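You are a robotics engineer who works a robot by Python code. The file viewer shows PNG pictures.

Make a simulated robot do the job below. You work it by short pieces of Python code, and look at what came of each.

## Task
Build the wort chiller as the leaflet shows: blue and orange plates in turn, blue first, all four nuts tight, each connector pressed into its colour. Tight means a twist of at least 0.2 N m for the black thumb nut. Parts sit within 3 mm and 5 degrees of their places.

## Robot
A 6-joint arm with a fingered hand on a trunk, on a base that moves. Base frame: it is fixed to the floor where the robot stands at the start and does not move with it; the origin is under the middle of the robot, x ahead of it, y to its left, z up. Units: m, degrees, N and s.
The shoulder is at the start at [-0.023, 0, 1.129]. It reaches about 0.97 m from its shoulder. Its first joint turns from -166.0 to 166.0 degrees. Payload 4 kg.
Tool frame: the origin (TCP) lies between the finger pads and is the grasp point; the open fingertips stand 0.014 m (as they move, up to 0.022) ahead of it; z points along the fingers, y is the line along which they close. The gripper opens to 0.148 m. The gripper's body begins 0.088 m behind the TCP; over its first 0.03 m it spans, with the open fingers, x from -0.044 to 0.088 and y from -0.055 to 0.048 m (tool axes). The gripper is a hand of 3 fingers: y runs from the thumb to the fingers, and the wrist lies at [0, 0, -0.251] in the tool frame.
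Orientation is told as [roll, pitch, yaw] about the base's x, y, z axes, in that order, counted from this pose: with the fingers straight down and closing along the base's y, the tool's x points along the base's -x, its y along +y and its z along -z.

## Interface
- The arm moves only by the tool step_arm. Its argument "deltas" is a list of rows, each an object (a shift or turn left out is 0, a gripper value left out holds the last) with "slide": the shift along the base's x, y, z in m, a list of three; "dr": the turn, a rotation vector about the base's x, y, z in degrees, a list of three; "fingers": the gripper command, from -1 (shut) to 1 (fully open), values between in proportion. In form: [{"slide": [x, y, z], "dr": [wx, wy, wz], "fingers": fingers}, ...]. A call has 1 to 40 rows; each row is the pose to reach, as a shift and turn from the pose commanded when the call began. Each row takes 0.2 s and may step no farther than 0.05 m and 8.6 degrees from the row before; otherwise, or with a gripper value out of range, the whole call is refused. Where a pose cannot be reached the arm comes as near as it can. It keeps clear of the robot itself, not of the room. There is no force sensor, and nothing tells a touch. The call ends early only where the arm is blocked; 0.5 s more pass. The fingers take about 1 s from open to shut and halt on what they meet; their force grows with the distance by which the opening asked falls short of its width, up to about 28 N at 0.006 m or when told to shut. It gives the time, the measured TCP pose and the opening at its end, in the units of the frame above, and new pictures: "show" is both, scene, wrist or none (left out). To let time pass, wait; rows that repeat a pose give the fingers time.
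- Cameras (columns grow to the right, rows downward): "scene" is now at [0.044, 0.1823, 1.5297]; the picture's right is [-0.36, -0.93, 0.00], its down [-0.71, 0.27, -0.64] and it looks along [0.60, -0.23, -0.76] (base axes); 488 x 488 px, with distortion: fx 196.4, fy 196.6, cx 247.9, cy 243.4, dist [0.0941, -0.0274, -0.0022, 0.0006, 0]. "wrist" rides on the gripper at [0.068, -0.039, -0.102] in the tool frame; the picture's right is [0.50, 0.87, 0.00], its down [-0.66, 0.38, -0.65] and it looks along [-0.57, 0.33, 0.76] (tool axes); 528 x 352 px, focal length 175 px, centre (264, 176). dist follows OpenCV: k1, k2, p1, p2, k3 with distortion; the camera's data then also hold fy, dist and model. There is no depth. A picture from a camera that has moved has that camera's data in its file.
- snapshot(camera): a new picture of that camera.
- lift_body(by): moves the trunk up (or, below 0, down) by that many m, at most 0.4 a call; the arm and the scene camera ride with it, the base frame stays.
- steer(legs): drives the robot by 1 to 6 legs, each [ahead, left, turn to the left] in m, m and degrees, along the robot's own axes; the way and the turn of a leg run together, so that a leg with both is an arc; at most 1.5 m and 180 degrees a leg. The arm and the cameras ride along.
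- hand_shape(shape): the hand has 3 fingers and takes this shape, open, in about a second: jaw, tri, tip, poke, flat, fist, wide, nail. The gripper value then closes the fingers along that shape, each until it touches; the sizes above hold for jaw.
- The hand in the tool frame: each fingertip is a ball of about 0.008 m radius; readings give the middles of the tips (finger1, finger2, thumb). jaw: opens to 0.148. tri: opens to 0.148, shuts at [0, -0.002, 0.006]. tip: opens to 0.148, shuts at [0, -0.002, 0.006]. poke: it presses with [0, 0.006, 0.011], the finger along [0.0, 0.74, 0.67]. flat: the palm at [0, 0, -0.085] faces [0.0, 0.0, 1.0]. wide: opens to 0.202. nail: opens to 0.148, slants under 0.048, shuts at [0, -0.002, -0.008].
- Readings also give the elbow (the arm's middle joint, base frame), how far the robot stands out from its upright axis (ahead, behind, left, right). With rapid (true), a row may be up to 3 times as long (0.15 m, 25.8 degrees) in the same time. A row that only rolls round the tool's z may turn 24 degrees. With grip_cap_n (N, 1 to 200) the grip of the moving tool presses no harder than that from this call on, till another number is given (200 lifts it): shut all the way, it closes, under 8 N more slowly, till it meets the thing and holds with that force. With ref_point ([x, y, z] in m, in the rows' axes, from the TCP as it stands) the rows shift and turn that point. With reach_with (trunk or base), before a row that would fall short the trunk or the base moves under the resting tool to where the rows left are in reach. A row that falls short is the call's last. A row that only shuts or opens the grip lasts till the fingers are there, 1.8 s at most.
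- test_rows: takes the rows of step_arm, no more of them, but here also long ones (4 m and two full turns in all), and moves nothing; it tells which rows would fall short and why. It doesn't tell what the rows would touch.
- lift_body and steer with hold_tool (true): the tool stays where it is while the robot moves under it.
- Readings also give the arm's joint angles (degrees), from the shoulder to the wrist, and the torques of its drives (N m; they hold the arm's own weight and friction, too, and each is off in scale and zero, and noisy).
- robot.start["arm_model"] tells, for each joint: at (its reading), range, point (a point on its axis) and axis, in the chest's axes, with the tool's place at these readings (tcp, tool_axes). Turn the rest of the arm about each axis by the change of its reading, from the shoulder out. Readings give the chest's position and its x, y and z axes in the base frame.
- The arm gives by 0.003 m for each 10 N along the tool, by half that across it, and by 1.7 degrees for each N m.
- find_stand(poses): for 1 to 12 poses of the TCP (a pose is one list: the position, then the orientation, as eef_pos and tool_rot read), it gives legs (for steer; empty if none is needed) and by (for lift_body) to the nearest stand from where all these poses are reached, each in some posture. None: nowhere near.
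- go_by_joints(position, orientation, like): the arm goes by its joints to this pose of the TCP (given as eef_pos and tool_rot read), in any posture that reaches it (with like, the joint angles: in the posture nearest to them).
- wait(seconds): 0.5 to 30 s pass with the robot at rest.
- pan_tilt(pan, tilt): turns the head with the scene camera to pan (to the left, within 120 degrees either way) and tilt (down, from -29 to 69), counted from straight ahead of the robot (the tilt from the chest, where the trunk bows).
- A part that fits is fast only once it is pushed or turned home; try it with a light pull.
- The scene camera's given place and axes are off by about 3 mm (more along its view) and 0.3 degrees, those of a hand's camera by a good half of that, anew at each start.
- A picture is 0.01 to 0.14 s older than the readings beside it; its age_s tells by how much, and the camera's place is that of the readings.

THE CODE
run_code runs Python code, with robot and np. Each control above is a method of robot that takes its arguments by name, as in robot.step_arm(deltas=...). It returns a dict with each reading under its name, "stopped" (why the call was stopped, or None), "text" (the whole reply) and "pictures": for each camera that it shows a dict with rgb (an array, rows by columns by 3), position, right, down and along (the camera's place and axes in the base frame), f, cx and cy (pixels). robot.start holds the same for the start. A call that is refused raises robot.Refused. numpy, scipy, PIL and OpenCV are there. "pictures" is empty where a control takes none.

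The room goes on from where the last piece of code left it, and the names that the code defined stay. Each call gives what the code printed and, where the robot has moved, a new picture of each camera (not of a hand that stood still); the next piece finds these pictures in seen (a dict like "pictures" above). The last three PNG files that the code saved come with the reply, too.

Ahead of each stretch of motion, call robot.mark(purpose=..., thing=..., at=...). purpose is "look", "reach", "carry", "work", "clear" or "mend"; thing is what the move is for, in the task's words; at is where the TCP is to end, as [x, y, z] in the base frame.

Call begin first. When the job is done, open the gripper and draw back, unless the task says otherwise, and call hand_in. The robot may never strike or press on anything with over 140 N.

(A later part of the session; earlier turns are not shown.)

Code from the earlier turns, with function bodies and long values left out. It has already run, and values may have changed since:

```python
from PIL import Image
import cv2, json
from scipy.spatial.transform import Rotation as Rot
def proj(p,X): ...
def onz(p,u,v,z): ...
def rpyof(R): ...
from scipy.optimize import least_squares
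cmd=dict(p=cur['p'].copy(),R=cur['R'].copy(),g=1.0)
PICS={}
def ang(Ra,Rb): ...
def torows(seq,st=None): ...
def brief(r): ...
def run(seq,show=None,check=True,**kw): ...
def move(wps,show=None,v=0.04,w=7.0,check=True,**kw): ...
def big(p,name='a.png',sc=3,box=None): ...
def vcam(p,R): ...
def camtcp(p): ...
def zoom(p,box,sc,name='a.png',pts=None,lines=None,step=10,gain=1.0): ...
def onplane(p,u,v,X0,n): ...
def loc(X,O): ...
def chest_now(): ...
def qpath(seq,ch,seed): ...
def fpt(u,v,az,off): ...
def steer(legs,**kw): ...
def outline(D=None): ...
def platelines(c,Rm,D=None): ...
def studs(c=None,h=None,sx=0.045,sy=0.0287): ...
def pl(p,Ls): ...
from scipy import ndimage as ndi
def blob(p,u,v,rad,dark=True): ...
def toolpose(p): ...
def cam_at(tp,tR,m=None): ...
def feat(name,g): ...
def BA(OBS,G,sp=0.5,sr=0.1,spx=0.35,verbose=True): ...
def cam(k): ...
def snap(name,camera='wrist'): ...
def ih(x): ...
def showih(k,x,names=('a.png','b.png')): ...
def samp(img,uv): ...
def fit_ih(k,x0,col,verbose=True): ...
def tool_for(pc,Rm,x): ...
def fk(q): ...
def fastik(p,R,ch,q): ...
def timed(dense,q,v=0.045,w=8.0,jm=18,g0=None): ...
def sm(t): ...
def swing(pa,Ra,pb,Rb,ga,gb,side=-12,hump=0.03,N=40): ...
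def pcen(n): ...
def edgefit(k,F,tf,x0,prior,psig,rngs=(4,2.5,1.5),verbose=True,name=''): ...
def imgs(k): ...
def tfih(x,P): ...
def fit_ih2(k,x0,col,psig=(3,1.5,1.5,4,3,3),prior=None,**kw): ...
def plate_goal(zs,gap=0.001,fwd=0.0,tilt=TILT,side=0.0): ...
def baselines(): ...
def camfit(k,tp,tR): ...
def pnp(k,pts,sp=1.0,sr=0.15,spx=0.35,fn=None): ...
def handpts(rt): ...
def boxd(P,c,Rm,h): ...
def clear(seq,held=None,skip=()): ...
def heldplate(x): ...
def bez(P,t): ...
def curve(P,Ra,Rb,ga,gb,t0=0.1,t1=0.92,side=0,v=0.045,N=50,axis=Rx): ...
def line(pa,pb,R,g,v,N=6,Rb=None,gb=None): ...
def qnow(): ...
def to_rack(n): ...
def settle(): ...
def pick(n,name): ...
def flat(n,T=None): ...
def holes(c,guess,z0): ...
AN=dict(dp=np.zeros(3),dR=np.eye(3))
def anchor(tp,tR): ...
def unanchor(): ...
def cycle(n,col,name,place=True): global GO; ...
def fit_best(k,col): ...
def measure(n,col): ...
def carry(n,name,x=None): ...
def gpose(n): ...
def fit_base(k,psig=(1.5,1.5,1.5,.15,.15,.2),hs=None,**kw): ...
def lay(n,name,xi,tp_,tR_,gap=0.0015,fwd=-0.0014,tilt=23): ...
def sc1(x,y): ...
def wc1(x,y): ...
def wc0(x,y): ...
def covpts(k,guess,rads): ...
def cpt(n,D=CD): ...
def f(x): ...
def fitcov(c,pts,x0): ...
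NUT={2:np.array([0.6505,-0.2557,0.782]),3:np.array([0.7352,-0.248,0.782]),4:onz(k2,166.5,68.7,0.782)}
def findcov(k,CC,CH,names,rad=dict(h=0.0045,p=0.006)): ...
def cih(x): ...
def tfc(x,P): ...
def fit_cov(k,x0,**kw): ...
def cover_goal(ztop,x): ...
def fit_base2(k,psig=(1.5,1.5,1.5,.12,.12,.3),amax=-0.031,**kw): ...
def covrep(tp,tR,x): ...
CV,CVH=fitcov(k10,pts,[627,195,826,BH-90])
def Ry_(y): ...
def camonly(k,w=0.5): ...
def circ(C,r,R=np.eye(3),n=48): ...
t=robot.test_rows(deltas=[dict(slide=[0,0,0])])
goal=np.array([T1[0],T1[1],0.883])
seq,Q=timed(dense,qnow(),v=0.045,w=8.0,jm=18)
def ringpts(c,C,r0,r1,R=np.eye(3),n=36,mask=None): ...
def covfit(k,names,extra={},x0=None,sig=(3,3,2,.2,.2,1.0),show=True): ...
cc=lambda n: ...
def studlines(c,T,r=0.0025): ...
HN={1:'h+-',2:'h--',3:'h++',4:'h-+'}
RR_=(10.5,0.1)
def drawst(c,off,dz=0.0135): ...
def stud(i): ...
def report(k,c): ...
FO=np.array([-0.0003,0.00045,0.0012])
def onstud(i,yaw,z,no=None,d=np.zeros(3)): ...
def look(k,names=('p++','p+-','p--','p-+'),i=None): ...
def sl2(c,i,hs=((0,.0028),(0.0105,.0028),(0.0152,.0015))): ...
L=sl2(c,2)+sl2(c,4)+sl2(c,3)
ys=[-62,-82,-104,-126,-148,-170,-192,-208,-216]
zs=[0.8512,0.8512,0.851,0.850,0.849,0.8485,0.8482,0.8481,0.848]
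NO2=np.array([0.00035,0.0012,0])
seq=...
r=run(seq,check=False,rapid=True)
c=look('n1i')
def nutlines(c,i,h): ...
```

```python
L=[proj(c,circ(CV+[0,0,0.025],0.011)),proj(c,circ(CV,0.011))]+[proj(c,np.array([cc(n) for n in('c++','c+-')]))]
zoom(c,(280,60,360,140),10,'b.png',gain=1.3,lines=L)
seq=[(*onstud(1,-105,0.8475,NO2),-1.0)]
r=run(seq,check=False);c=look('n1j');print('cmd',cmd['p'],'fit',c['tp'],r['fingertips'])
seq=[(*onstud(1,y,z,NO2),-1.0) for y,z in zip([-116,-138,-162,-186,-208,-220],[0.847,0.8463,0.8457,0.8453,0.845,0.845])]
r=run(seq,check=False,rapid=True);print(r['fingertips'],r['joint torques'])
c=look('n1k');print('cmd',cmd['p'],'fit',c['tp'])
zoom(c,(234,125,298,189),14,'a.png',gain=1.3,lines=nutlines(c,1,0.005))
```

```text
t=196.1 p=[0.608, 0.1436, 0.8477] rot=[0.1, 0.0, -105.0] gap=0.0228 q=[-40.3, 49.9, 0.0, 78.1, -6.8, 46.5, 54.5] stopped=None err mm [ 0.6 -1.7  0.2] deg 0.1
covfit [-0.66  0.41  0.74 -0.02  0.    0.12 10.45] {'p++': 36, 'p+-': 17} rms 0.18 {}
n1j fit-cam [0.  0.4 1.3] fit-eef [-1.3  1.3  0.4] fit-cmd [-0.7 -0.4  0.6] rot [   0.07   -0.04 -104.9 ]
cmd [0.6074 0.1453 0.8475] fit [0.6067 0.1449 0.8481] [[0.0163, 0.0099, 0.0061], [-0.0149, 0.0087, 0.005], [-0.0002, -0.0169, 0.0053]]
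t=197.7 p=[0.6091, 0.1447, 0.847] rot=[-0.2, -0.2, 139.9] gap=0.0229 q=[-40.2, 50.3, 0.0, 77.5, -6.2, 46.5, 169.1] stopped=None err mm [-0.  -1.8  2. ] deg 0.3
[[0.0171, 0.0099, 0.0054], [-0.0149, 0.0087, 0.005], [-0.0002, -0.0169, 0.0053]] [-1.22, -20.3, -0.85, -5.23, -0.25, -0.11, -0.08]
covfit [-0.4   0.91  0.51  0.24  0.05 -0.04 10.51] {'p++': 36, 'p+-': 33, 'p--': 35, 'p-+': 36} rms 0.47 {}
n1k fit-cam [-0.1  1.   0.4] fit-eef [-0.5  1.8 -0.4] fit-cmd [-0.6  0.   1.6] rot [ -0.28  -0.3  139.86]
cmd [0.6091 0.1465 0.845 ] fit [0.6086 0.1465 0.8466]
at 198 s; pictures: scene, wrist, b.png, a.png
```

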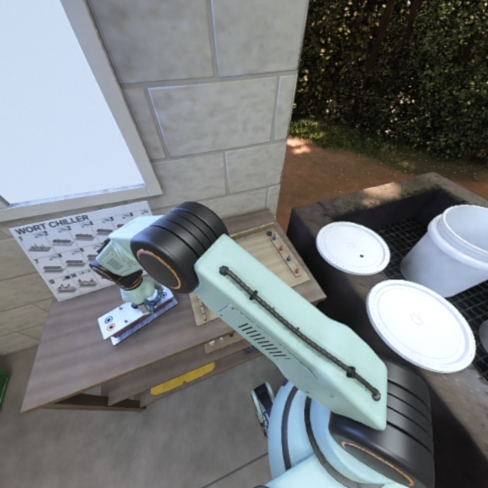

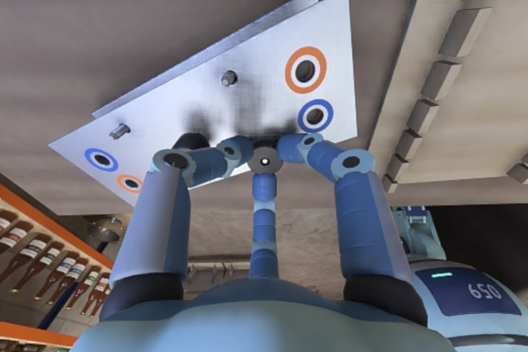

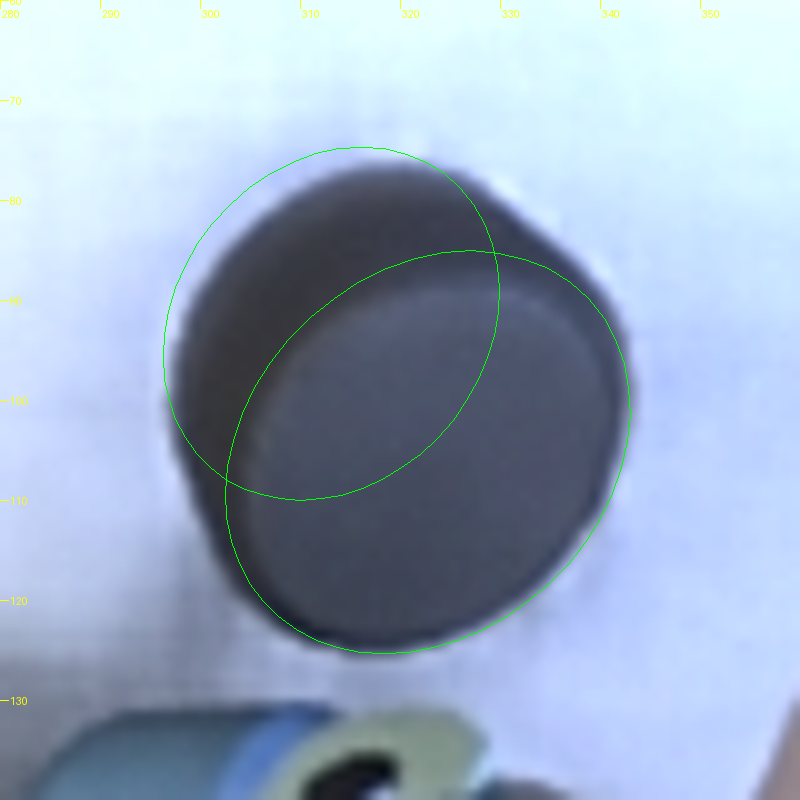

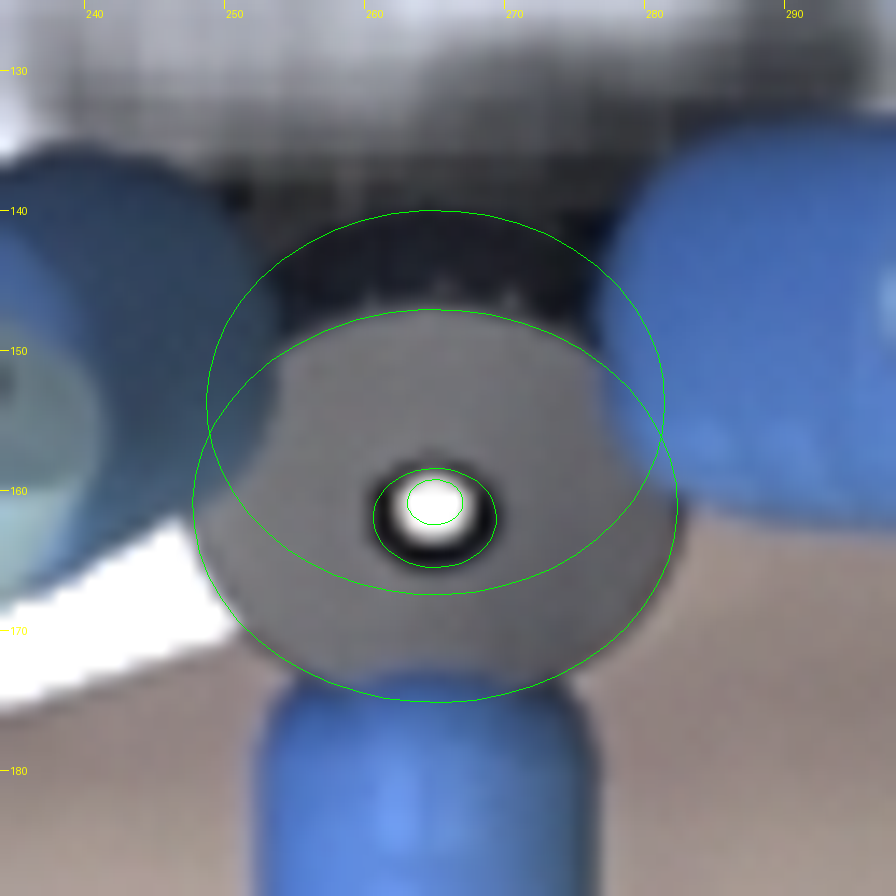

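```python
def prof(c,P):
    g=c['rgb'].astype(float).mean(2);return ndi.map_coordinates(g,[P[:,1]-.5,P[:,0]-.5],order=1)
def nuth(c,i,h0=0.004):
    """height of the nut's underside over the cover, from its near top edge against the stud's tip"""
    T=stud(i)+[0,0,0.0135];u,v=proj(c,T)[0]
    b=blob(c,u,v,3.2,dark=False);du=np.array(b[:2])-[u,v] if b else np.zeros(2)
    to=c['position']-T;a0=np.arctan2(to[1],to[0]);hs=[]
    for a in a0+np.radians(np.linspace(-25,25,11)):
        H=np.linspace(h0-0.004,h0+0.004,81);P=stud(i)+np.array([0.013*np.cos(a),0.013*np.sin(a),0.010])+H[:,None]*[0,0,1]
        g=prof(c,proj(c,P)+du);lo,hi=g[:8].mean(),g[-8:].mean();hs.append(H[0]+(H[-1]-H[0])*np.clip((hi-g)/(hi-lo),0,1).mean())
    return round(np.median(hs)*1000,2),round(np.std(hs)*1000,2),du.round(2)
CF={}
for k in('n1h','n1i','n1j','n1k'):CF[k]=covfit(k,['p++','p+-','p--','p-+']);print(k,nuth(CF[k],1,0.005))
GO=-0.6
def stroke(i,ya,yb,ycur,zcur,z0,z1,no=None,lift=0.0035):
    """let go at ycur, swing back to ya, grip at z0, turn to yb ending at z1"""
    no=NO2 if no is None else no;seq=[(*onstud(i,ycur,zcur,no),GO)]
    def steps(a,b):
        n=int(np.ceil(abs(b-a)/25.0+0.6));w=np.ones(n);w[0]=w[-1]=0.7;return np.cumsum(w)/w.sum()
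    for t in steps(ycur,ya):
        seq.append((*onstud(i,ycur+(ya-ycur)*t,zcur+(z0-zcur)*t+lift*min(1,t/0.12,(1-t)/0.3),no),GO))
    seq.append((*onstud(i,ya,z0,no),-1.0))
    for t in steps(ya,yb): seq.append((*onstud(i,ya+(yb-ya)*t,z0+(z1-z0)*t,no),-1.0))
    return seq
s=stroke(1,-104,-220,-220,0.8466,0.8466,0.8462)
print(len(s),[(round(rpyof(R)[2]),round(p[2],4),g) for p,R,g in s])
```

```text
covfit [-0.23  0.4   0.56  0.17  0.03 -0.05 10.5 ] {'p++': 36, 'p+-': 30, 'p--': 36, 'p-+': 36} rms 0.12 {}
n1h (np.float64(4.26), np.float64(0.15), array([-0.1 ,  0.43]))
covfit [-0.63 -0.06  0.89 -0.02 -0.    0.12 10.45] {'p++': 36, 'p+-': 17} rms 0.12 {}
n1i (np.float64(3.78), np.float64(0.21), array([-0.4 ,  0.17]))
covfit [-0.66  0.41  0.74 -0.02  0.    0.12 10.45] {'p++': 36, 'p+-': 17} rms 0.18 {}
n1j (np.float64(3.75), np.float64(0.16), array([-0.35,  0.27]))
covfit [-0.4   0.91  0.51  0.24  0.05 -0.04 10.51] {'p++': 36, 'p+-': 33, 'p--': 35, 'p-+': 36} rms 0.47 {}
n1k (np.float64(3.97), np.float64(0.12), array([-0.09,  0.37]))
14 [(140, np.float64(0.8466), -0.6), (155, np.float64(0.8501), -0.6), (177, np.float64(0.8501), -0.6), (-162, np.float64(0.8501), -0.6), (-141, np.float64(0.8501), -0.6), (-119, np.float64(0.8481), -0.6), (-104, np.float64(0.8466), -0.6), (-104, np.float64(0.8466), -1.0), (-119, np.float64(0.8465), -1.0), (-141, np.float64(0.8465), -1.0), (-162, np.float64(0.8464), -1.0), (177, np.float64(0.8463), -1.0), (155, np.float64(0.8463), -1.0), (140, np.float64(0.8462), -1.0)]
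at 198 s; pictures: none, as the robot has not moved
```

```python
def stroke(i,ya,yb,ycur,zcur,z0,z1,no=None,lift=0.0035):
    no=NO2 if no is None else no;seq=[(*onstud(i,ycur,zcur,no),GO)]
    def steps(a,b):
        n=int(np.ceil(abs(b-a)/25.0));w=np.ones(n)
        if n>2:w[0]=w[-1]=min(1,max(0.6,(abs(b-a)/25.0-(n-2))/2))
        return np.cumsum(w)/w.sum()
    for t in steps(ycur,ya):
        seq.append((*onstud(i,ycur+(ya-ycur)*t,zcur+(z0-zcur)*t+lift*min(1,t/0.12,(1-t)/0.3),no),GO))
    seq.append((*onstud(i,ya,z0,no),-1.0))
    for t in steps(ya,yb): seq.append((*onstud(i,ya+(yb-ya)*t,z0+(z1-z0)*t,no),-1.0))
    return seq
def strokes(i,n,ya,yb,ycur,z,pitch=0.0008,zmin=0.8432):
    seq=[];zc=cmd['p'][2];dz=pitch*(ya-yb)/360
    for k in range(n):
        z0=max(z,zmin+dz);seq+=stroke(i,ya,yb,ycur,zc,z0,z0-dz);zc=z0-dz;z-=dz;ycur=yb
    return seq
seq=strokes(1,3,-104,-220,-220,0.8465);print(len(seq))
r=run(seq,check=False,rapid=True);print(r['fingertips'],r['joint torques'])
c=look('n1l');print('cmd',cmd['p'],'fit',c['tp'],nuth(c,1,0.004))
zoom(c,(234,125,298,189),14,'a.png',gain=1.3,lines=nutlines(c,1,0.004))
```

```text
36
t=207.8 p=[0.6093, 0.1469, 0.8448] rot=[-0.1, 0.1, 140.2] gap=0.0228 q=[-40.4, 50.4, 0.0, 77.5, -6.6, 46.5, 169.2] stopped=None err mm [ 0.2  0.4 -0.9] deg 0.25
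[[0.0162, 0.0095, 0.0057], [-0.0149, 0.0087, 0.005], [-0.0002, -0.0169, 0.0053]] [-2.57, -24.21, -0.65, -7.1, -0.18, -0.07, -0.05]
covfit [-0.24  0.28  0.39  0.11  0.05  0.02 10.51] {'p++': 36, 'p+-': 31, 'p--': 35, 'p-+': 36} rms 0.54 {}
n1l fit-cam [0.3 0.4 0.6] fit-eef [-0.6  0.   0.7] fit-cmd [-0.4  0.4 -0.2] rot [ -0.12  -0.07 140.11]
cmd [0.6091 0.1465 0.8457] fit [0.6087 0.1469 0.8455] (np.float64(3.0), np.float64(0.1), array([-0.22,  0.55]))
at 208 s; pictures: scene, wrist, a.png
```

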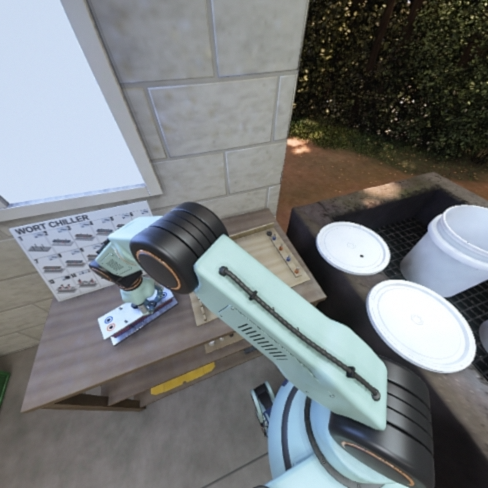

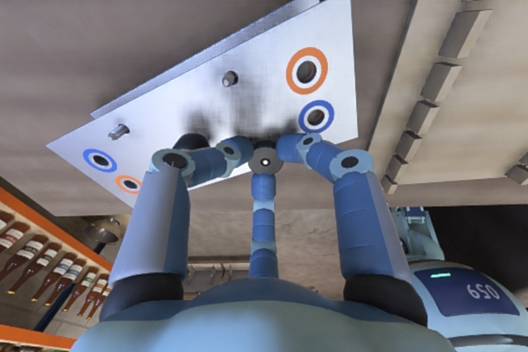

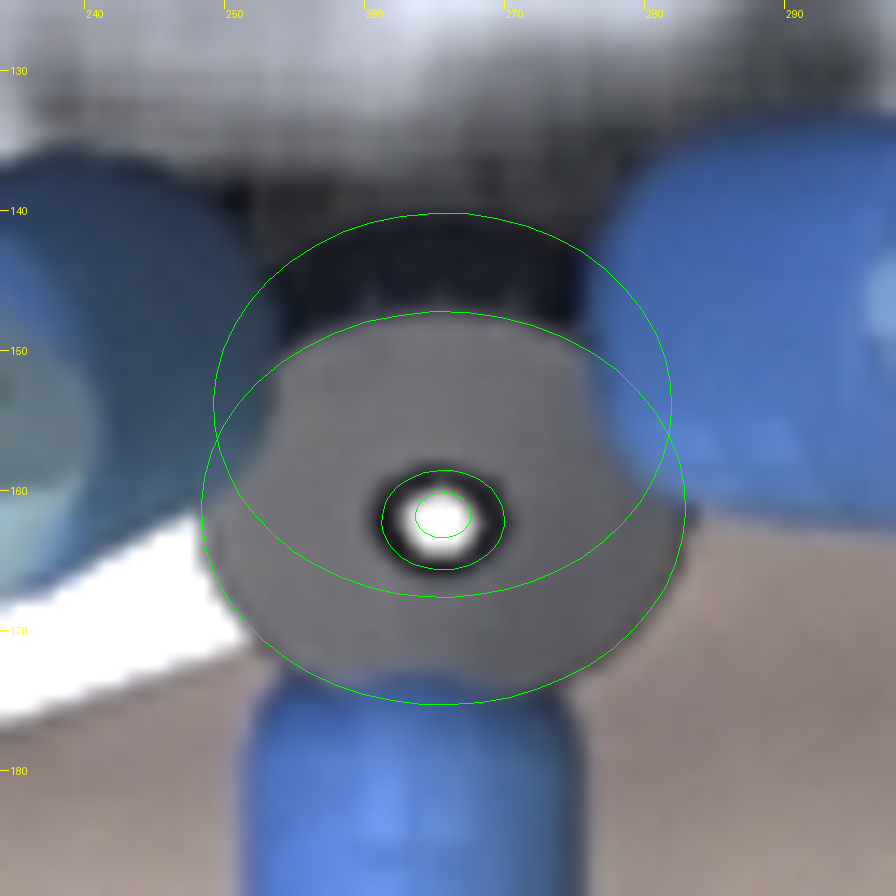

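```python
for k,z in(('n1m',0.8456),('n1n',0.8447)):
    seq=strokes(1,3,-104,-220,-220,z,pitch=0.001)
    r=run(seq,check=False,rapid=True);print(r['fingertips'],r['joint torques'])
    c=look(k);print('cmd',cmd['p'],'fit',c['tp'],nuth(c,1,0.002))
    if abs(r['joint torques'][6])>0.2 or r['stopped']:break
zoom(c,(234,125,298,189),14,'a.png',gain=1.3,lines=nutlines(c,1,0.002))
```

```text
t=218.2 p=[0.611, 0.1453, 0.8445] rot=[-0.2, -0.2, 140.4] gap=0.021 q=[-40.2, 50.5, 0.0, 77.5, -6.4, 46.3, 168.8] stopped=None err mm [ 1.9 -1.2 -0.1] deg 0.49
[[0.0162, 0.0095, 0.0057], [-0.0156, 0.009, 0.0058], [-0.0002, -0.0171, 0.0059]] [-3.24, -23.11, -0.78, -6.0, 0.36, 0.34, -0.02]
covfit [-0.28  0.74  0.68  0.    0.4  -0.49 10.49] {'p++': 36, 'p+-': 31, 'p--': 36, 'p-+': 36} rms 0.31 {}
n1m fit-cam [0.3 0.4 1. ] fit-eef [-1.5  1.5  0.6] fit-cmd [0.4 0.3 0.5] rot [  0.11  -0.39 139.71]
cmd [0.6091 0.1465 0.8446] fit [0.6095 0.1468 0.8451] (np.float64(1.94), np.float64(0.17), array([-0.65,  1.49]))
t=228.5 p=[0.6085, 0.1446, 0.8428] rot=[-0.2, -0.2, 140.3] gap=0.0221 q=[-40.1, 50.7, 0.0, 77.4, -6.2, 46.4, 168.7] stopped=None err mm [-0.6 -1.9 -0.9] deg 0.41
[[0.0153, 0.0095, 0.0047], [-0.014, 0.0101, 0.0062], [0.0005, -0.0183, 0.0052]] [-2.33, -23.6, -0.52, -7.78, 0.0, -0.77, 0.1]
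covfit [-0.02  0.8   1.73 -0.2   0.86 -0.52 10.48] {'p++': 36, 'p+-': 31, 'p--': 29, 'p-+': 36} rms 0.23 {}
n1n fit-cam [0.1 0.9 2. ] fit-eef [0.2 1.7 2.1] fit-cmd [-0.4 -0.2  1.1] rot [  0.6   -0.66 139.6 ]
cmd [0.6091 0.1465 0.8437] fit [0.6087 0.1463 0.8449] (np.float64(1.06), np.float64(0.11), array([-0.71,  2.02]))
at 229 s; pictures: scene, wrist, a.png
```

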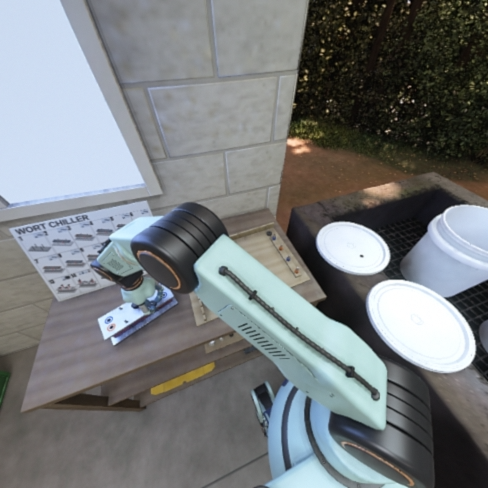

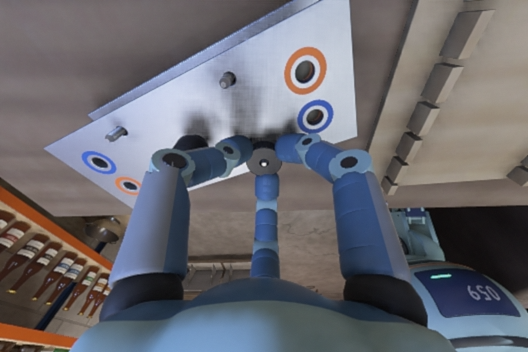

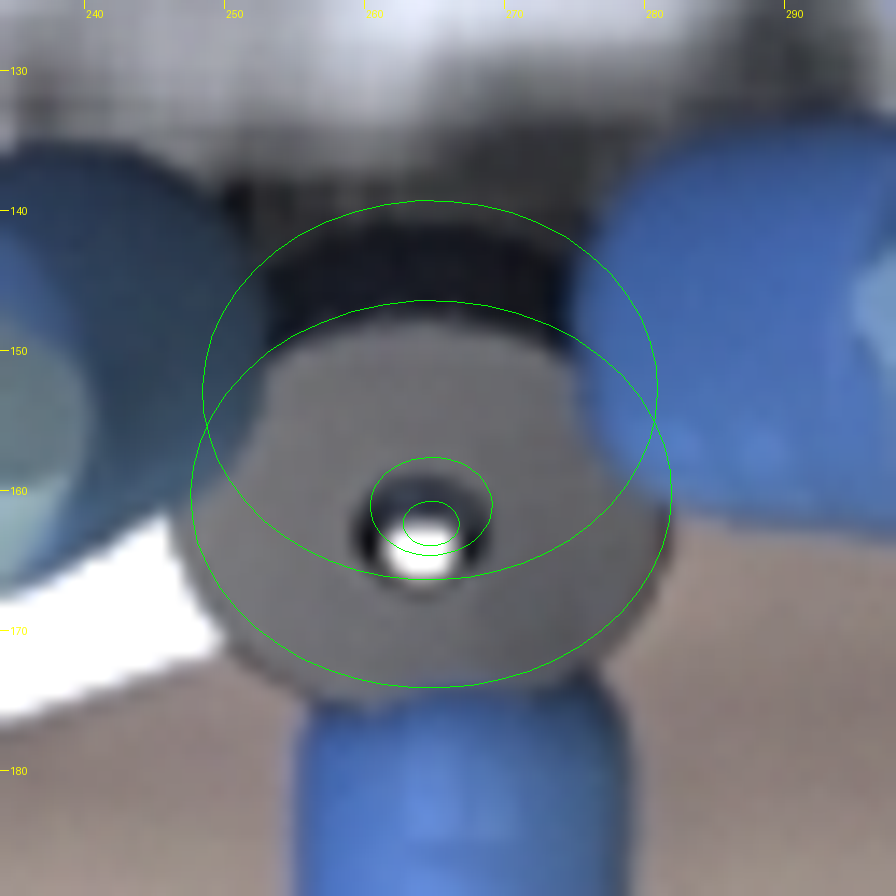

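```python
def blink(ka,kb,box,sc,name):
    A=Image.fromarray(PICS[ka]['rgb']).crop(box);B=Image.fromarray(PICS[kb]['rgb']).crop(box)
    A=A.resize((A.width*sc,A.height*sc),Image.BICUBIC);B=B.resize(A.size,Image.BICUBIC)
    W=Image.new('RGB',(A.width,A.height*2));W.paste(A,(0,0));W.paste(B,(0,A.height));W.save(name)
blink('n1l','n1n',(30,0,370,200),3,'a.png')
blink('n1l','n1n',(80,50,260,160),6,'b.png')
def flow(ka,kb,pts,win=15):
    g=lambda k:cv2.cvtColor(PICS[k]['rgb'],cv2.COLOR_RGB2GRAY)
    p=np.array(pts,np.float32).reshape(-1,1,2);q,st,er=cv2.calcOpticalFlowPyrLK(g(ka),g(kb),p,None,winSize=(win,win),maxLevel=2)
    return (q-p).reshape(-1,2).round(2)
pts={'board':(367,192),'rack1':(457,10),'rack2':(415,135),'rack3':(390,187),'basecorner':(92,113),'covFL':(48,145),'covNR':(356,136),'ringO':(306,70),'ringB':(316,115),'ringLB':(97,160),'t3':(230,79),'t4':(118,131),'t1':(265,162),'knob':(190,138),'bottle':(30,260),'robot':(480,275)}
for kb in('n1k','n1m','n1n'):print(kb,dict(zip(pts,map(tuple,flow('n1l',kb,list(pts.values())).astype(float).round(1).tolist()))))
```

```text
n1k {'board': (1.2, -0.1), 'rack1': (0.7, -2.1), 'rack2': (0.2, -1.3), 'rack3': (0.3, -0.9), 'basecorner': (1.5, -0.3), 'covFL': (2.2, -0.6), 'covNR': (-0.7, -1.0), 'ringO': (-1.2, -0.8), 'ringB': (-0.9, -0.9), 'ringLB': (1.5, -0.6), 't3': (-0.7, -0.6), 't4': (1.0, -0.5), 't1': (-0.4, -1.1), 'knob': (-0.2, -0.6), 'bottle': (3.4, -1.3), 'robot': (1.1, -0.8)}
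n1m {'board': (20.0, 71.8), 'rack1': (1.8, 1.9), 'rack2': (-0.3, 1.7), 'rack3': (-0.2, 1.4), 'basecorner': (0.0, 1.2), 'covFL': (0.2, 2.5), 'covNR': (0.2, 0.4), 'ringO': (-0.8, 1.9), 'ringB': (-0.4, 0.9), 'ringLB': (1.1, 2.0), 't3': (-0.4, 2.0), 't4': (0.1, 1.8), 't1': (-0.4, 2.0), 'knob': (1.0, 1.8), 'bottle': (0.4, -0.6), 'robot': (-0.7, 0.6)}
n1n {'board': (-14.1, -25.6), 'rack1': (1.0, -0.1), 'rack2': (0.7, 1.3), 'rack3': (0.2, 1.2), 'basecorner': (-1.1, 1.1), 'covFL': (-1.0, 2.6), 'covNR': (-0.9, -1.0), 'ringO': (-1.5, -0.2), 'ringB': (-0.9, -0.4), 'ringLB': (-1.1, 2.0), 't3': (-2.1, 1.0), 't4': (-2.5, 1.8), 't1': (-1.3, 1.9), 'knob': (-2.1, 1.7), 'bottle': (0.7, -0.8), 'robot': (1.1, 1.3)}
at 229 s; pictures: a.png, b.png
```

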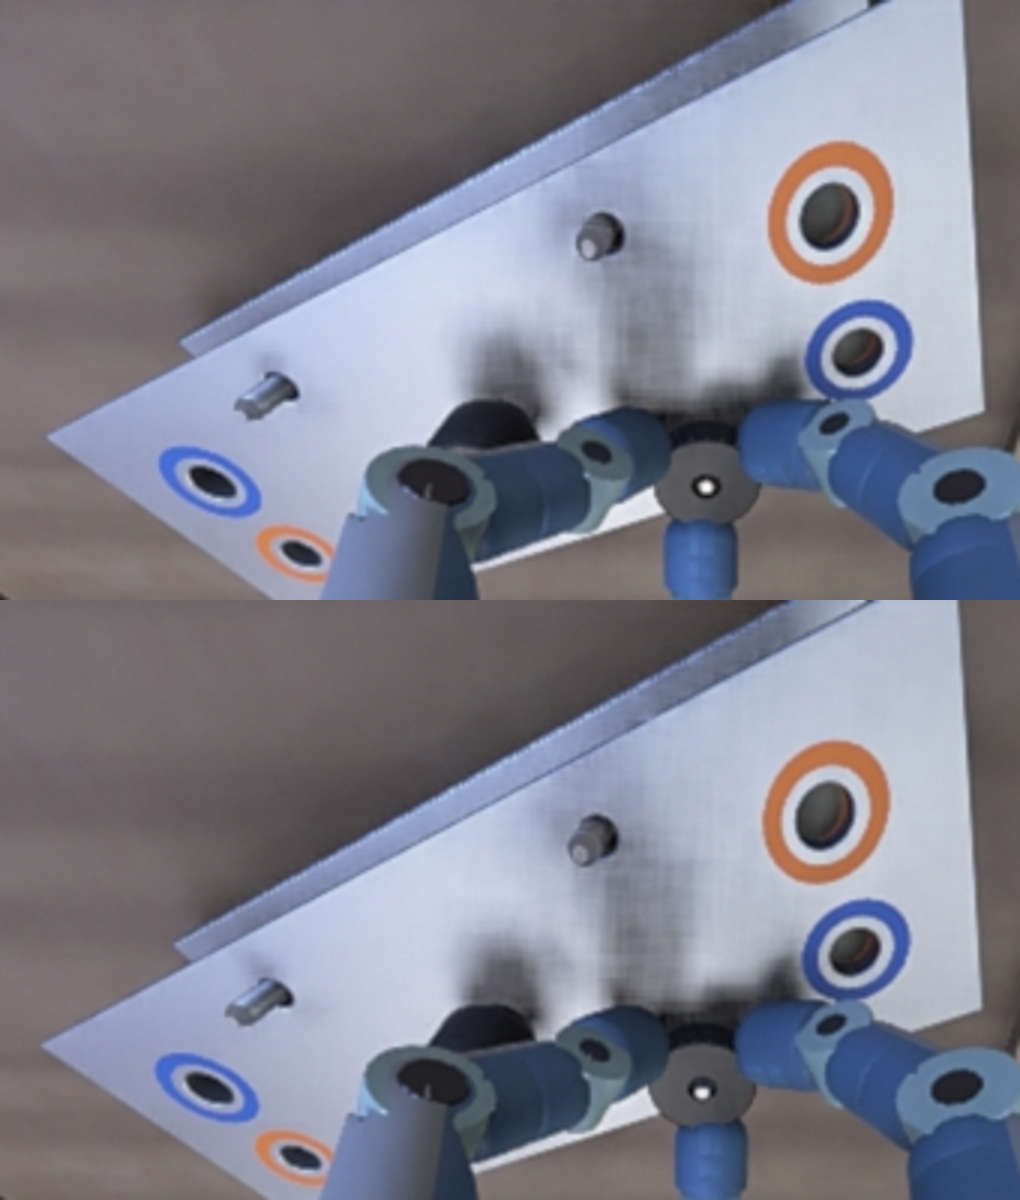

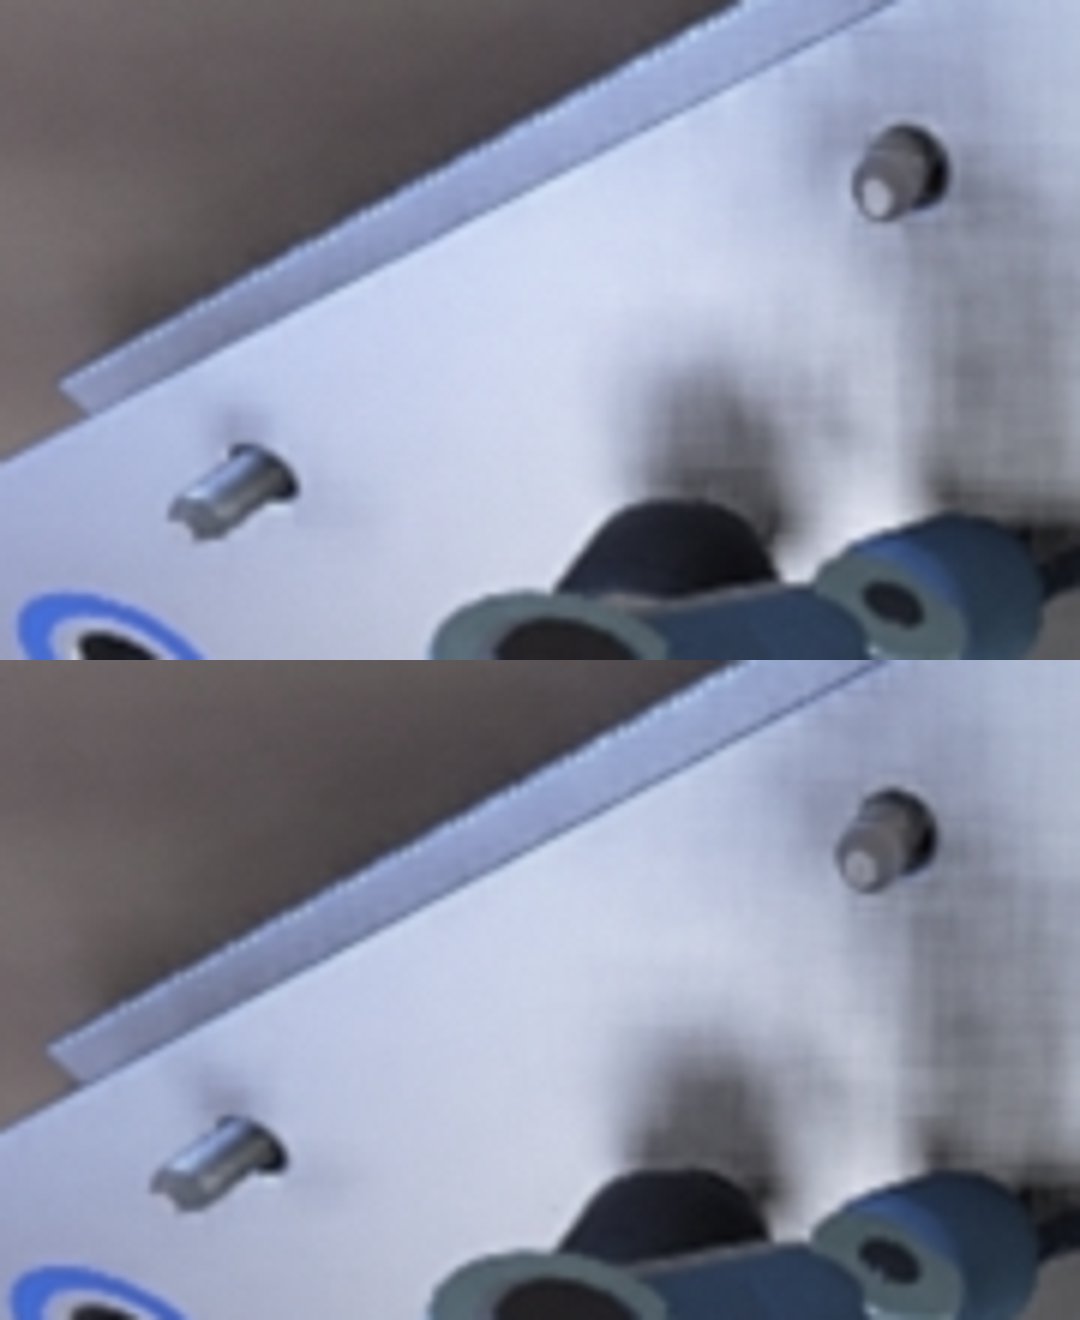

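```python
def covfit(k,names=('p++','p+-','p--','p-+'),extra={},x0=None,sig=(3,3,2,.2,.2,1.0),quiet=False):
    tp,tR=toolpose(PICS[k]);rgb=PICS[k]['rgb']
    def pose(x):return tp+x[:3]/1000,Rot.from_rotvec(x[3:6],degrees=True).as_matrix()@tR
    x=np.r_[np.zeros(6),10.5] if x0 is None else x0
    for it in range(4):
        c=cam_at(*pose(x));c['rgb']=rgb
        RP={n:ringpts(c,cc(n),0.0068,0.0142) for n in names};RP={n:v for n,v in RP.items() if len(v)>5}
        def rr(c,n,uv,x):
            C=cc(n);P=np.array([onz(c,u,v,CV[2]) for u,v in uv]);s=174.7/((C-c['position'])@c['along']);return (np.linalg.norm(P-C,axis=1)-x[6]/1000)*s
        if it>=2:RP={n:v[np.abs(rr(c,n,v,x))<(0.6 if it==2 else 0.3)] for n,v in RP.items()};RP={n:v for n,v in RP.items() if len(v)>3}
        def f(x):
            c=cam_at(*pose(x));o=[rr(c,n,uv,x)/0.3 for n,uv in RP.items()]
            for n,(X,uv) in extra.items():o.append((proj(c,X)[0]-uv)/0.4)
            return np.r_[np.concatenate(o),x[:6]/np.array(sig),(x[6]-RR_[0])/RR_[1]]
        r=least_squares(f,x,loss='soft_l1');x=r.x
    c=cam_at(*pose(x));c['rgb']=rgb;c['tp'],c['tR']=pose(x)
    if not quiet:print('covfit',k,x.round(2),{n:len(v) for n,v in RP.items()},'rms px',(0.3*np.sqrt((r.fun[:-7]**2).mean())).round(2))
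    return c
for k in('n1h','n1k','n1l','n1m','n1n'):
    c=CF[k]=covfit(k,sig=(3,3,3,1,1,1));print(c['tp'].round(4),rpyof(c['tR']).round(2),rpyof(toolpose(PICS[k])[1]).round(2))
    T=stud(1)+[0,0,0.0135];b=blob(c,*proj(c,T)[0],3.2,dark=False);print('  t1',b,((onz(c,*b[:2],T[2])-T)*1000).round(2),nuth(c,1,0.003))
    T=stud(3)+[0,0,0.0135];u,v=proj(c,T)[0];print('  t3 pred',round(u,1),round(v,1))
def tile(ks,i,name,w=16,sc=14):
    ims=[]
    for k in ks:
        c=CF[k];u,v=proj(c,stud(i)+[0,0,0.006])[0].astype(int)
        zoom(c,(u-w,v-w,u+w,v+w),sc,'t.png',lines=sl2(c,i,((0.0103,.0028),(0.0135,.0015)))+[proj(c,circ(cc(HN[i]),0.00365))],step=4);ims.append(Image.open('t.png').copy())
    W=Image.new('RGB',(sum(m.width for m in ims),ims[0].height))
    for j,m in enumerate(ims):W.paste(m,(j*m.width,0))
    W.save(name)
import os
tile(['n1l','n1m','n1n'],3,'a.png');tile(['n1l','n1m','n1n'],4,'b.png');os.remove('t.png')
```

```text
covfit n1h [-0.25  0.36  0.46  0.22  0.05 -0.07 10.5 ] {'p++': 36, 'p+-': 29, 'p--': 36, 'p-+': 36} rms px 0.07
[0.6095 0.1472 0.848 ] [ -0.23  -0.28 144.06] [ -0.08  -0.11 144.13]
  t1 (np.float64(266.12), np.float64(161.16), np.float64(12.9)) [-0.36  0.08  0.  ] (np.float64(4.18), np.float64(0.25), array([-0.05,  0.39]))
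  t3 pred 233.7 80.5
covfit n1k [-0.44  0.87  0.39  0.29  0.07 -0.04 10.49] {'p++': 36, 'p+-': 27, 'p--': 28, 'p-+': 36} rms px 0.08
[0.6085 0.1464 0.8465] [ -0.31  -0.35 139.86] [ -0.13  -0.11 139.9 ]
  t1 (np.float64(265.0), np.float64(161.25), np.float64(14.2)) [-0.29  0.07  0.  ] (np.float64(3.96), np.float64(0.26), array([-0.02,  0.32]))
  t3 pred 224.7 82.2
covfit n1l [-0.3   0.22  0.26  0.16  0.06  0.02 10.49] {'p++': 36, 'p+-': 28, 'p--': 26, 'p-+': 36} rms px 0.07
[0.6087 0.1468 0.8454] [ -0.15  -0.11 140.12] [ -0.07   0.04 140.1 ]
  t1 (np.float64(265.44), np.float64(162.38), np.float64(13.8)) [-0.45  0.18  0.  ] (np.float64(3.0), np.float64(0.17), array([-0.14,  0.5 ]))
  t3 pred 225.5 82.7
covfit n1m [-0.21  0.78  0.84 -0.07  0.62 -0.49 10.49] {'p++': 36, 'p+-': 29, 'p--': 30, 'p-+': 36} rms px 0.07
[0.6096 0.1468 0.8452] [  0.31  -0.52 139.71] [ -0.14  -0.08 140.2 ]
  t1 (np.float64(265.05), np.float64(164.41), np.float64(17.8)) [-1.34  0.78  0.  ] (np.float64(1.98), np.float64(0.12), array([-0.7 ,  1.54]))
  t3 pred 225.1 85.0
covfit n1n [ 0.1   0.86  1.98 -0.31  1.13 -0.51 10.5 ] {'p++': 36, 'p+-': 28, 'p--': 26, 'p-+': 36} rms px 0.08
[0.6088 0.1463 0.8451] [  0.85  -0.79 139.61] [ -0.11  -0.13 140.12]
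  t1 (np.float64(264.11), np.float64(164.44), np.float64(21.0)) [-1.89  0.96  0.  ] (np.float64(1.17), np.float64(0.08), array([-0.79,  2.13]))
  t3 pred 223.4 84.2
at 229 s; pictures: a.png, b.png
```

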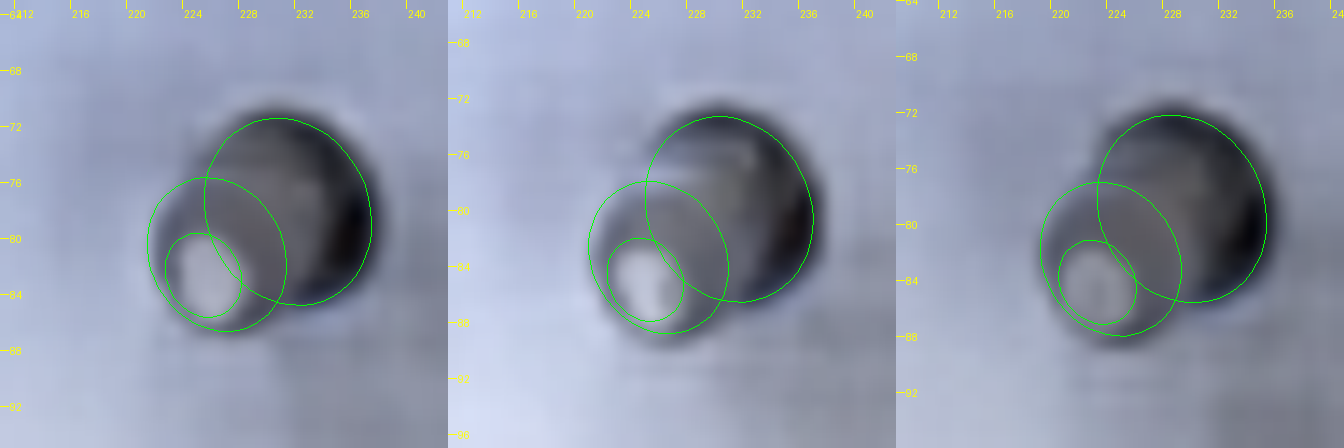

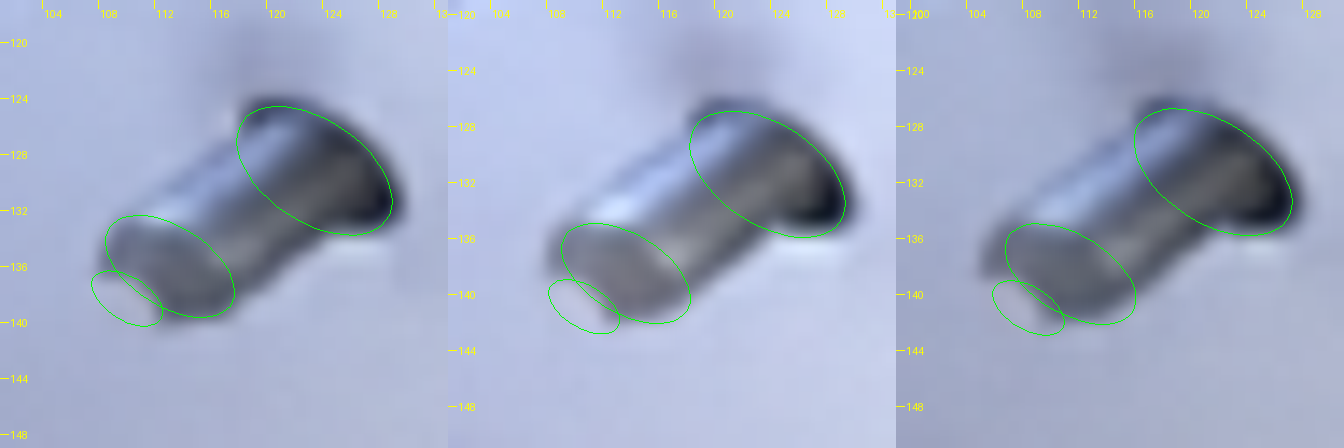

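```python
c=cam('n1d');b=blob(c,170.5,141.5,4);print(b,onz(c,*b[:2],0.782).round(4),NUT[3])
def ycurve(P,ya,yb,ga,gb,t0=0.08,t1=0.9,v=0.045,N=60):
    out=[]
    for t in np.linspace(0,1,N+1):
        u=np.clip((t-t0)/(t1-t0),0,1);u=0.7*u+0.3*sm(u)
        out.append((bez(P,t),Ry_(ya+(yb-ya)*u),ga+(gb-ga)*u,v))
    return out
def soft(seq): return seq[:-1]+[(0.25*seq[-2][0]+0.75*seq[-1][0],seq[-1][1],seq[-1][2]),seq[-1]]
def leave_to(goal,ya,yb,gb=-0.42,up=0.022,zc=0.905):
    p0=cmd['p'].copy();p1=p0+[0,0,up];d=goal-p1;d[2]=0
    P=[p1,np.r_[(p1+0.03*d)[:2],zc],np.r_[(p1+0.92*d)[:2],zc],goal]
    dense=line(p0,p1,cmd['R'],GO,0.016)+ycurve(P,ya,yb,GO,gb)
    seq,Q=timed([(p0,cmd['R'],GO,0.016)]+dense,qnow(),v=0.045,w=21,jm=22)
    return [(p0,cmd['R'],GO)]+soft(seq),Q
goal=np.r_[NUT[3][:2],0.815]
seq,Q=leave_to(goal,-220,31)
print(len(seq),Q[-1].round(1));print(clear(seq));print([(round(p[2],3),round(rpyof(R)[2])) for p,R,g in seq])
t=robot.test_rows(deltas=torows(seq));print(t['text'])
```

```text
Traceback (most recent call last):
  File "code97", line 1, in <module>
    c=cam('n1d');b=blob(c,170.5,141.5,4);print(b,onz(c,*b[:2],0.782).round(4),NUT[3])
                                                        ~^^^^
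TypeError: 'NoneType' object is not subscriptable
at 229 s; pictures: none, as the robot has not moved
```

```python
def ycurve(P,ya,yb,ga,gb,t0=0.08,t1=0.9,v=0.045,N=60):
    out=[]
    for t in np.linspace(0,1,N+1):
        u=np.clip((t-t0)/(t1-t0),0,1);u=0.7*u+0.3*sm(u)
        out.append((bez(P,t),Ry_(ya+(yb-ya)*u),ga+(gb-ga)*u,v))
    return out
def soft(seq): return seq[:-1]+[(0.25*seq[-2][0]+0.75*seq[-1][0],seq[-1][1],seq[-1][2]),seq[-1]]
def leave_to(goal,ya,yb,gb=-0.42,up=0.022,zc=0.905):
    p0=cmd['p'].copy();p1=p0+[0,0,up];d=goal-p1;d[2]=0
    P=[p1,np.r_[(p1+0.03*d)[:2],zc],np.r_[(p1+0.92*d)[:2],zc],goal]
    dense=line(p0,p1,cmd['R'],GO,0.016)+ycurve(P,ya,yb,GO,gb)
    seq,Q=timed([(p0,cmd['R'],GO,0.016)]+dense,qnow(),v=0.045,w=21,jm=22)
    return [(p0,cmd['R'],GO)]+soft(seq),Q
goal=np.r_[NUT[3][:2],0.815]
seq,Q=leave_to(goal,-220,31)
print(len(seq),Q[-1].round(1));print(clear(seq));print([(round(float(p[2]),3),round(rpyof(R)[2])) for p,R,g in seq])
t=robot.test_rows(deltas=torows(seq));print(t['text'])
```

```text
19 [  -1.3   54.4   71.    -0.2   47.1 -124.8]
stack:10 stud:11 stud:21 stud:28 stud:39 stack:54 stack:60 stack:78 racks:83 racks:82 racks:80 racks:76 racks:71 racks:65 racks:56 racks:46 racks:38 racks:36 racks:35
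[(0.844, 140), (0.852, 140), (0.871, 140), (0.881, 157), (0.885, 176), (0.888, -166), (0.89, -147), (0.891, -129), (0.89, -111), (0.889, -92), (0.887, -74), (0.883, -56), (0.878, -38), (0.872, -20), (0.863, -1), (0.851, 17), (0.831, 31), (0.819, 31), (0.815, 31)]
would fall short: row 13, 14, 15, 16, 17, 18, 19 (row 13: joint 6 at its end (1 is at the shoulder); short by 0.012 m and 145.0 degrees; another posture of the arm reaches the last pose; with reach_with the robot looks for a place from which the rows are in reach)
fingertips at the last pose, as now bent (base frame): [[0.717, -0.249, 0.81], [0.742, -0.232, 0.809], [0.745, -0.264, 0.81]]
at 229 s; pictures: scene, wrist
```

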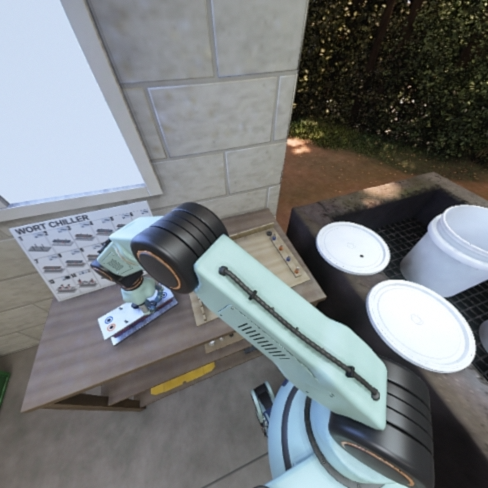

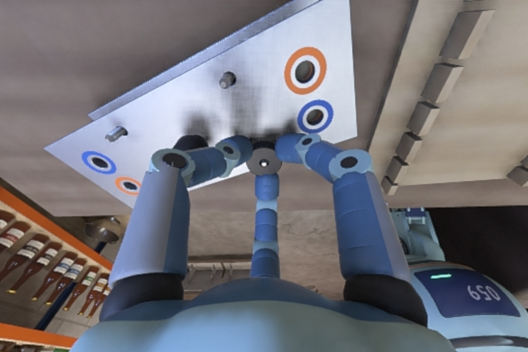

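```python
def torows(seq,st=None):
    st=st or cmd;out=[];prev=np.zeros(3)
    for p,R,g in seq:
        w=Rot.from_matrix(R@st['R'].T).as_rotvec(degrees=True);n=np.linalg.norm(w)
        if n>1e-6:
            alt=w*(n-360)/n
            if np.linalg.norm(alt-prev)<np.linalg.norm(w-prev):w=alt
        prev=w;out.append(dict(slide=[float(x) for x in p-st['p']],dr=[float(x) for x in w],fingers=float(np.clip(g,-1,1))))
    return out
t=robot.test_rows(deltas=torows(seq));print(t['text'])
```

```text
every row is in reach
fingertips at the last pose, as now bent (base frame): [[0.717, -0.249, 0.81], [0.742, -0.232, 0.809], [0.745, -0.264, 0.81]]
at 229 s; pictures: scene, wrist
```

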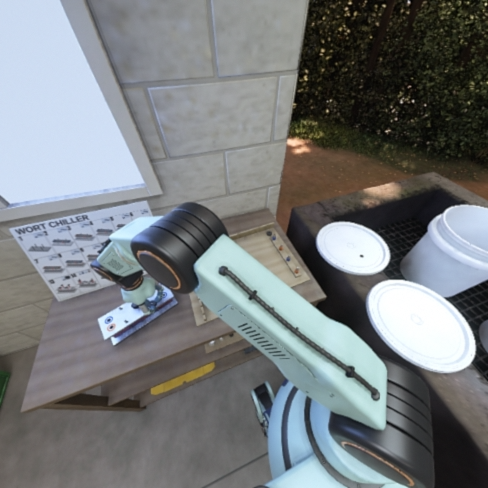

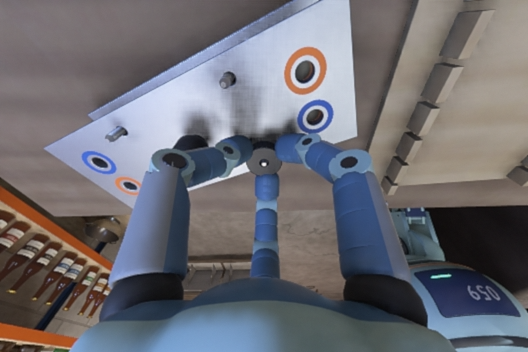

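```python
def release_up(up=0.024,thing='black thumb nut',g=None):
    g=GO if g is None else g
    p0=cmd['p'].copy();R=cmd['R'];robot.mark(purpose='clear',thing=thing,at=[float(x) for x in p0+[0,0,up]])
    return run([(p0,R,g),(p0+[0,0,up*0.4],R,g),(p0+[0,0,up],R,g)],check=False)
def fly(goal,ya,yb,gb,zc=0.905,v=0.045,w=21):
    p1=cmd['p'].copy();d=goal-p1;d[2]=0
    P=[p1,np.r_[(p1+0.06*d)[:2],zc],np.r_[(p1+0.92*d)[:2],zc],goal]
    seq,Q=timed(ycurve(P,ya,yb,cmd['g'],gb,v=v),qnow(),v=v,w=w,jm=22)
    return soft(seq),Q
def camr(k,w=0.75):
    p=PICS[k];a,Ra=camtcp(p);tp=w*(a+p['tp'])/2+(1-w)*(p['cp']-AN['dp']);tR=toolpose(p)[1]
    c=cam_at(tp,tR);c['rgb']=p['rgb'];c['tp']=tp;c['tR']=tR;return c
def seenut(k,n):
    snap(k);c=camr(k);u,v=proj(c,NUT[n])[0];b=blob(c,u,v,6);X=onz(c,*b[:2],0.782)
    print('nut',n,b,X.round(4),'was',NUT[n].round(4));zoom(c,(204,90,324,190),8,'a.png',lines=[proj(c,circ(X,0.013))],gain=1.5);return X
r=release_up();print(r['joint torques'])
c=look('n1o')
robot.mark(purpose='reach',thing='black thumb nut',at=[float(NUT[3][0]),float(NUT[3][1]),0.786])
seq,Q=fly(np.r_[NUT[3][:2],0.815]+FO,-220,31,-0.42);print(len(seq),clear(seq))
r=run(seq,rapid=True)
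X=seenut('n2a',3)
zoom(c,(214,90,314,190),9,'b.png',gain=1.3)
```

```text
t=230.2 p=[0.6099, 0.1453, 0.8672] rot=[-0.3, -0.2, 140.3] gap=0.0297 q=[-40.3, 48.3, 0.0, 77.6, -6.1, 48.5, 168.6] stopped=None err mm [ 0.8 -1.2 -0.5] deg 0.47
[-2.69, -21.99, -0.63, -6.2, 0.1, 0.1, -0.09]
covfit n1o [ 0.47  1.06  1.76 -0.31  0.22 -0.42 10.47] {'p++': 36, 'p+-': 36, 'p--': 13, 'p-+': 36} rms px 0.09
n1o fit-cam [1.  0.7 1.9] fit-eef [-0.2  1.8  2. ] fit-cmd [0.6 0.6 1.4] rot [  0.23  -0.07 139.75]
17 stud:26 stud:33 stud:47 stack:56 stack:66 racks:84 racks:84 racks:82 racks:80 racks:76 racks:71 racks:65 racks:56 racks:46 racks:39 racks:36 racks:35
t=234.1 p=[0.7362, -0.2498, 0.8167] rot=[-0.2, 0.1, 31.2] gap=0.0431 q=[-1.2, 54.2, 0.0, 71.2, -0.5, 47.2, -125.0] stopped=None err mm [ 1.3 -2.3  0.5] deg 0.3
nut 3 (np.float64(264.49), np.float64(144.03), np.float64(40.7)) [ 0.7367 -0.2472  0.782 ] was [ 0.7352 -0.248   0.782 ]
at 234 s; pictures: scene, wrist, a.png, b.png
```

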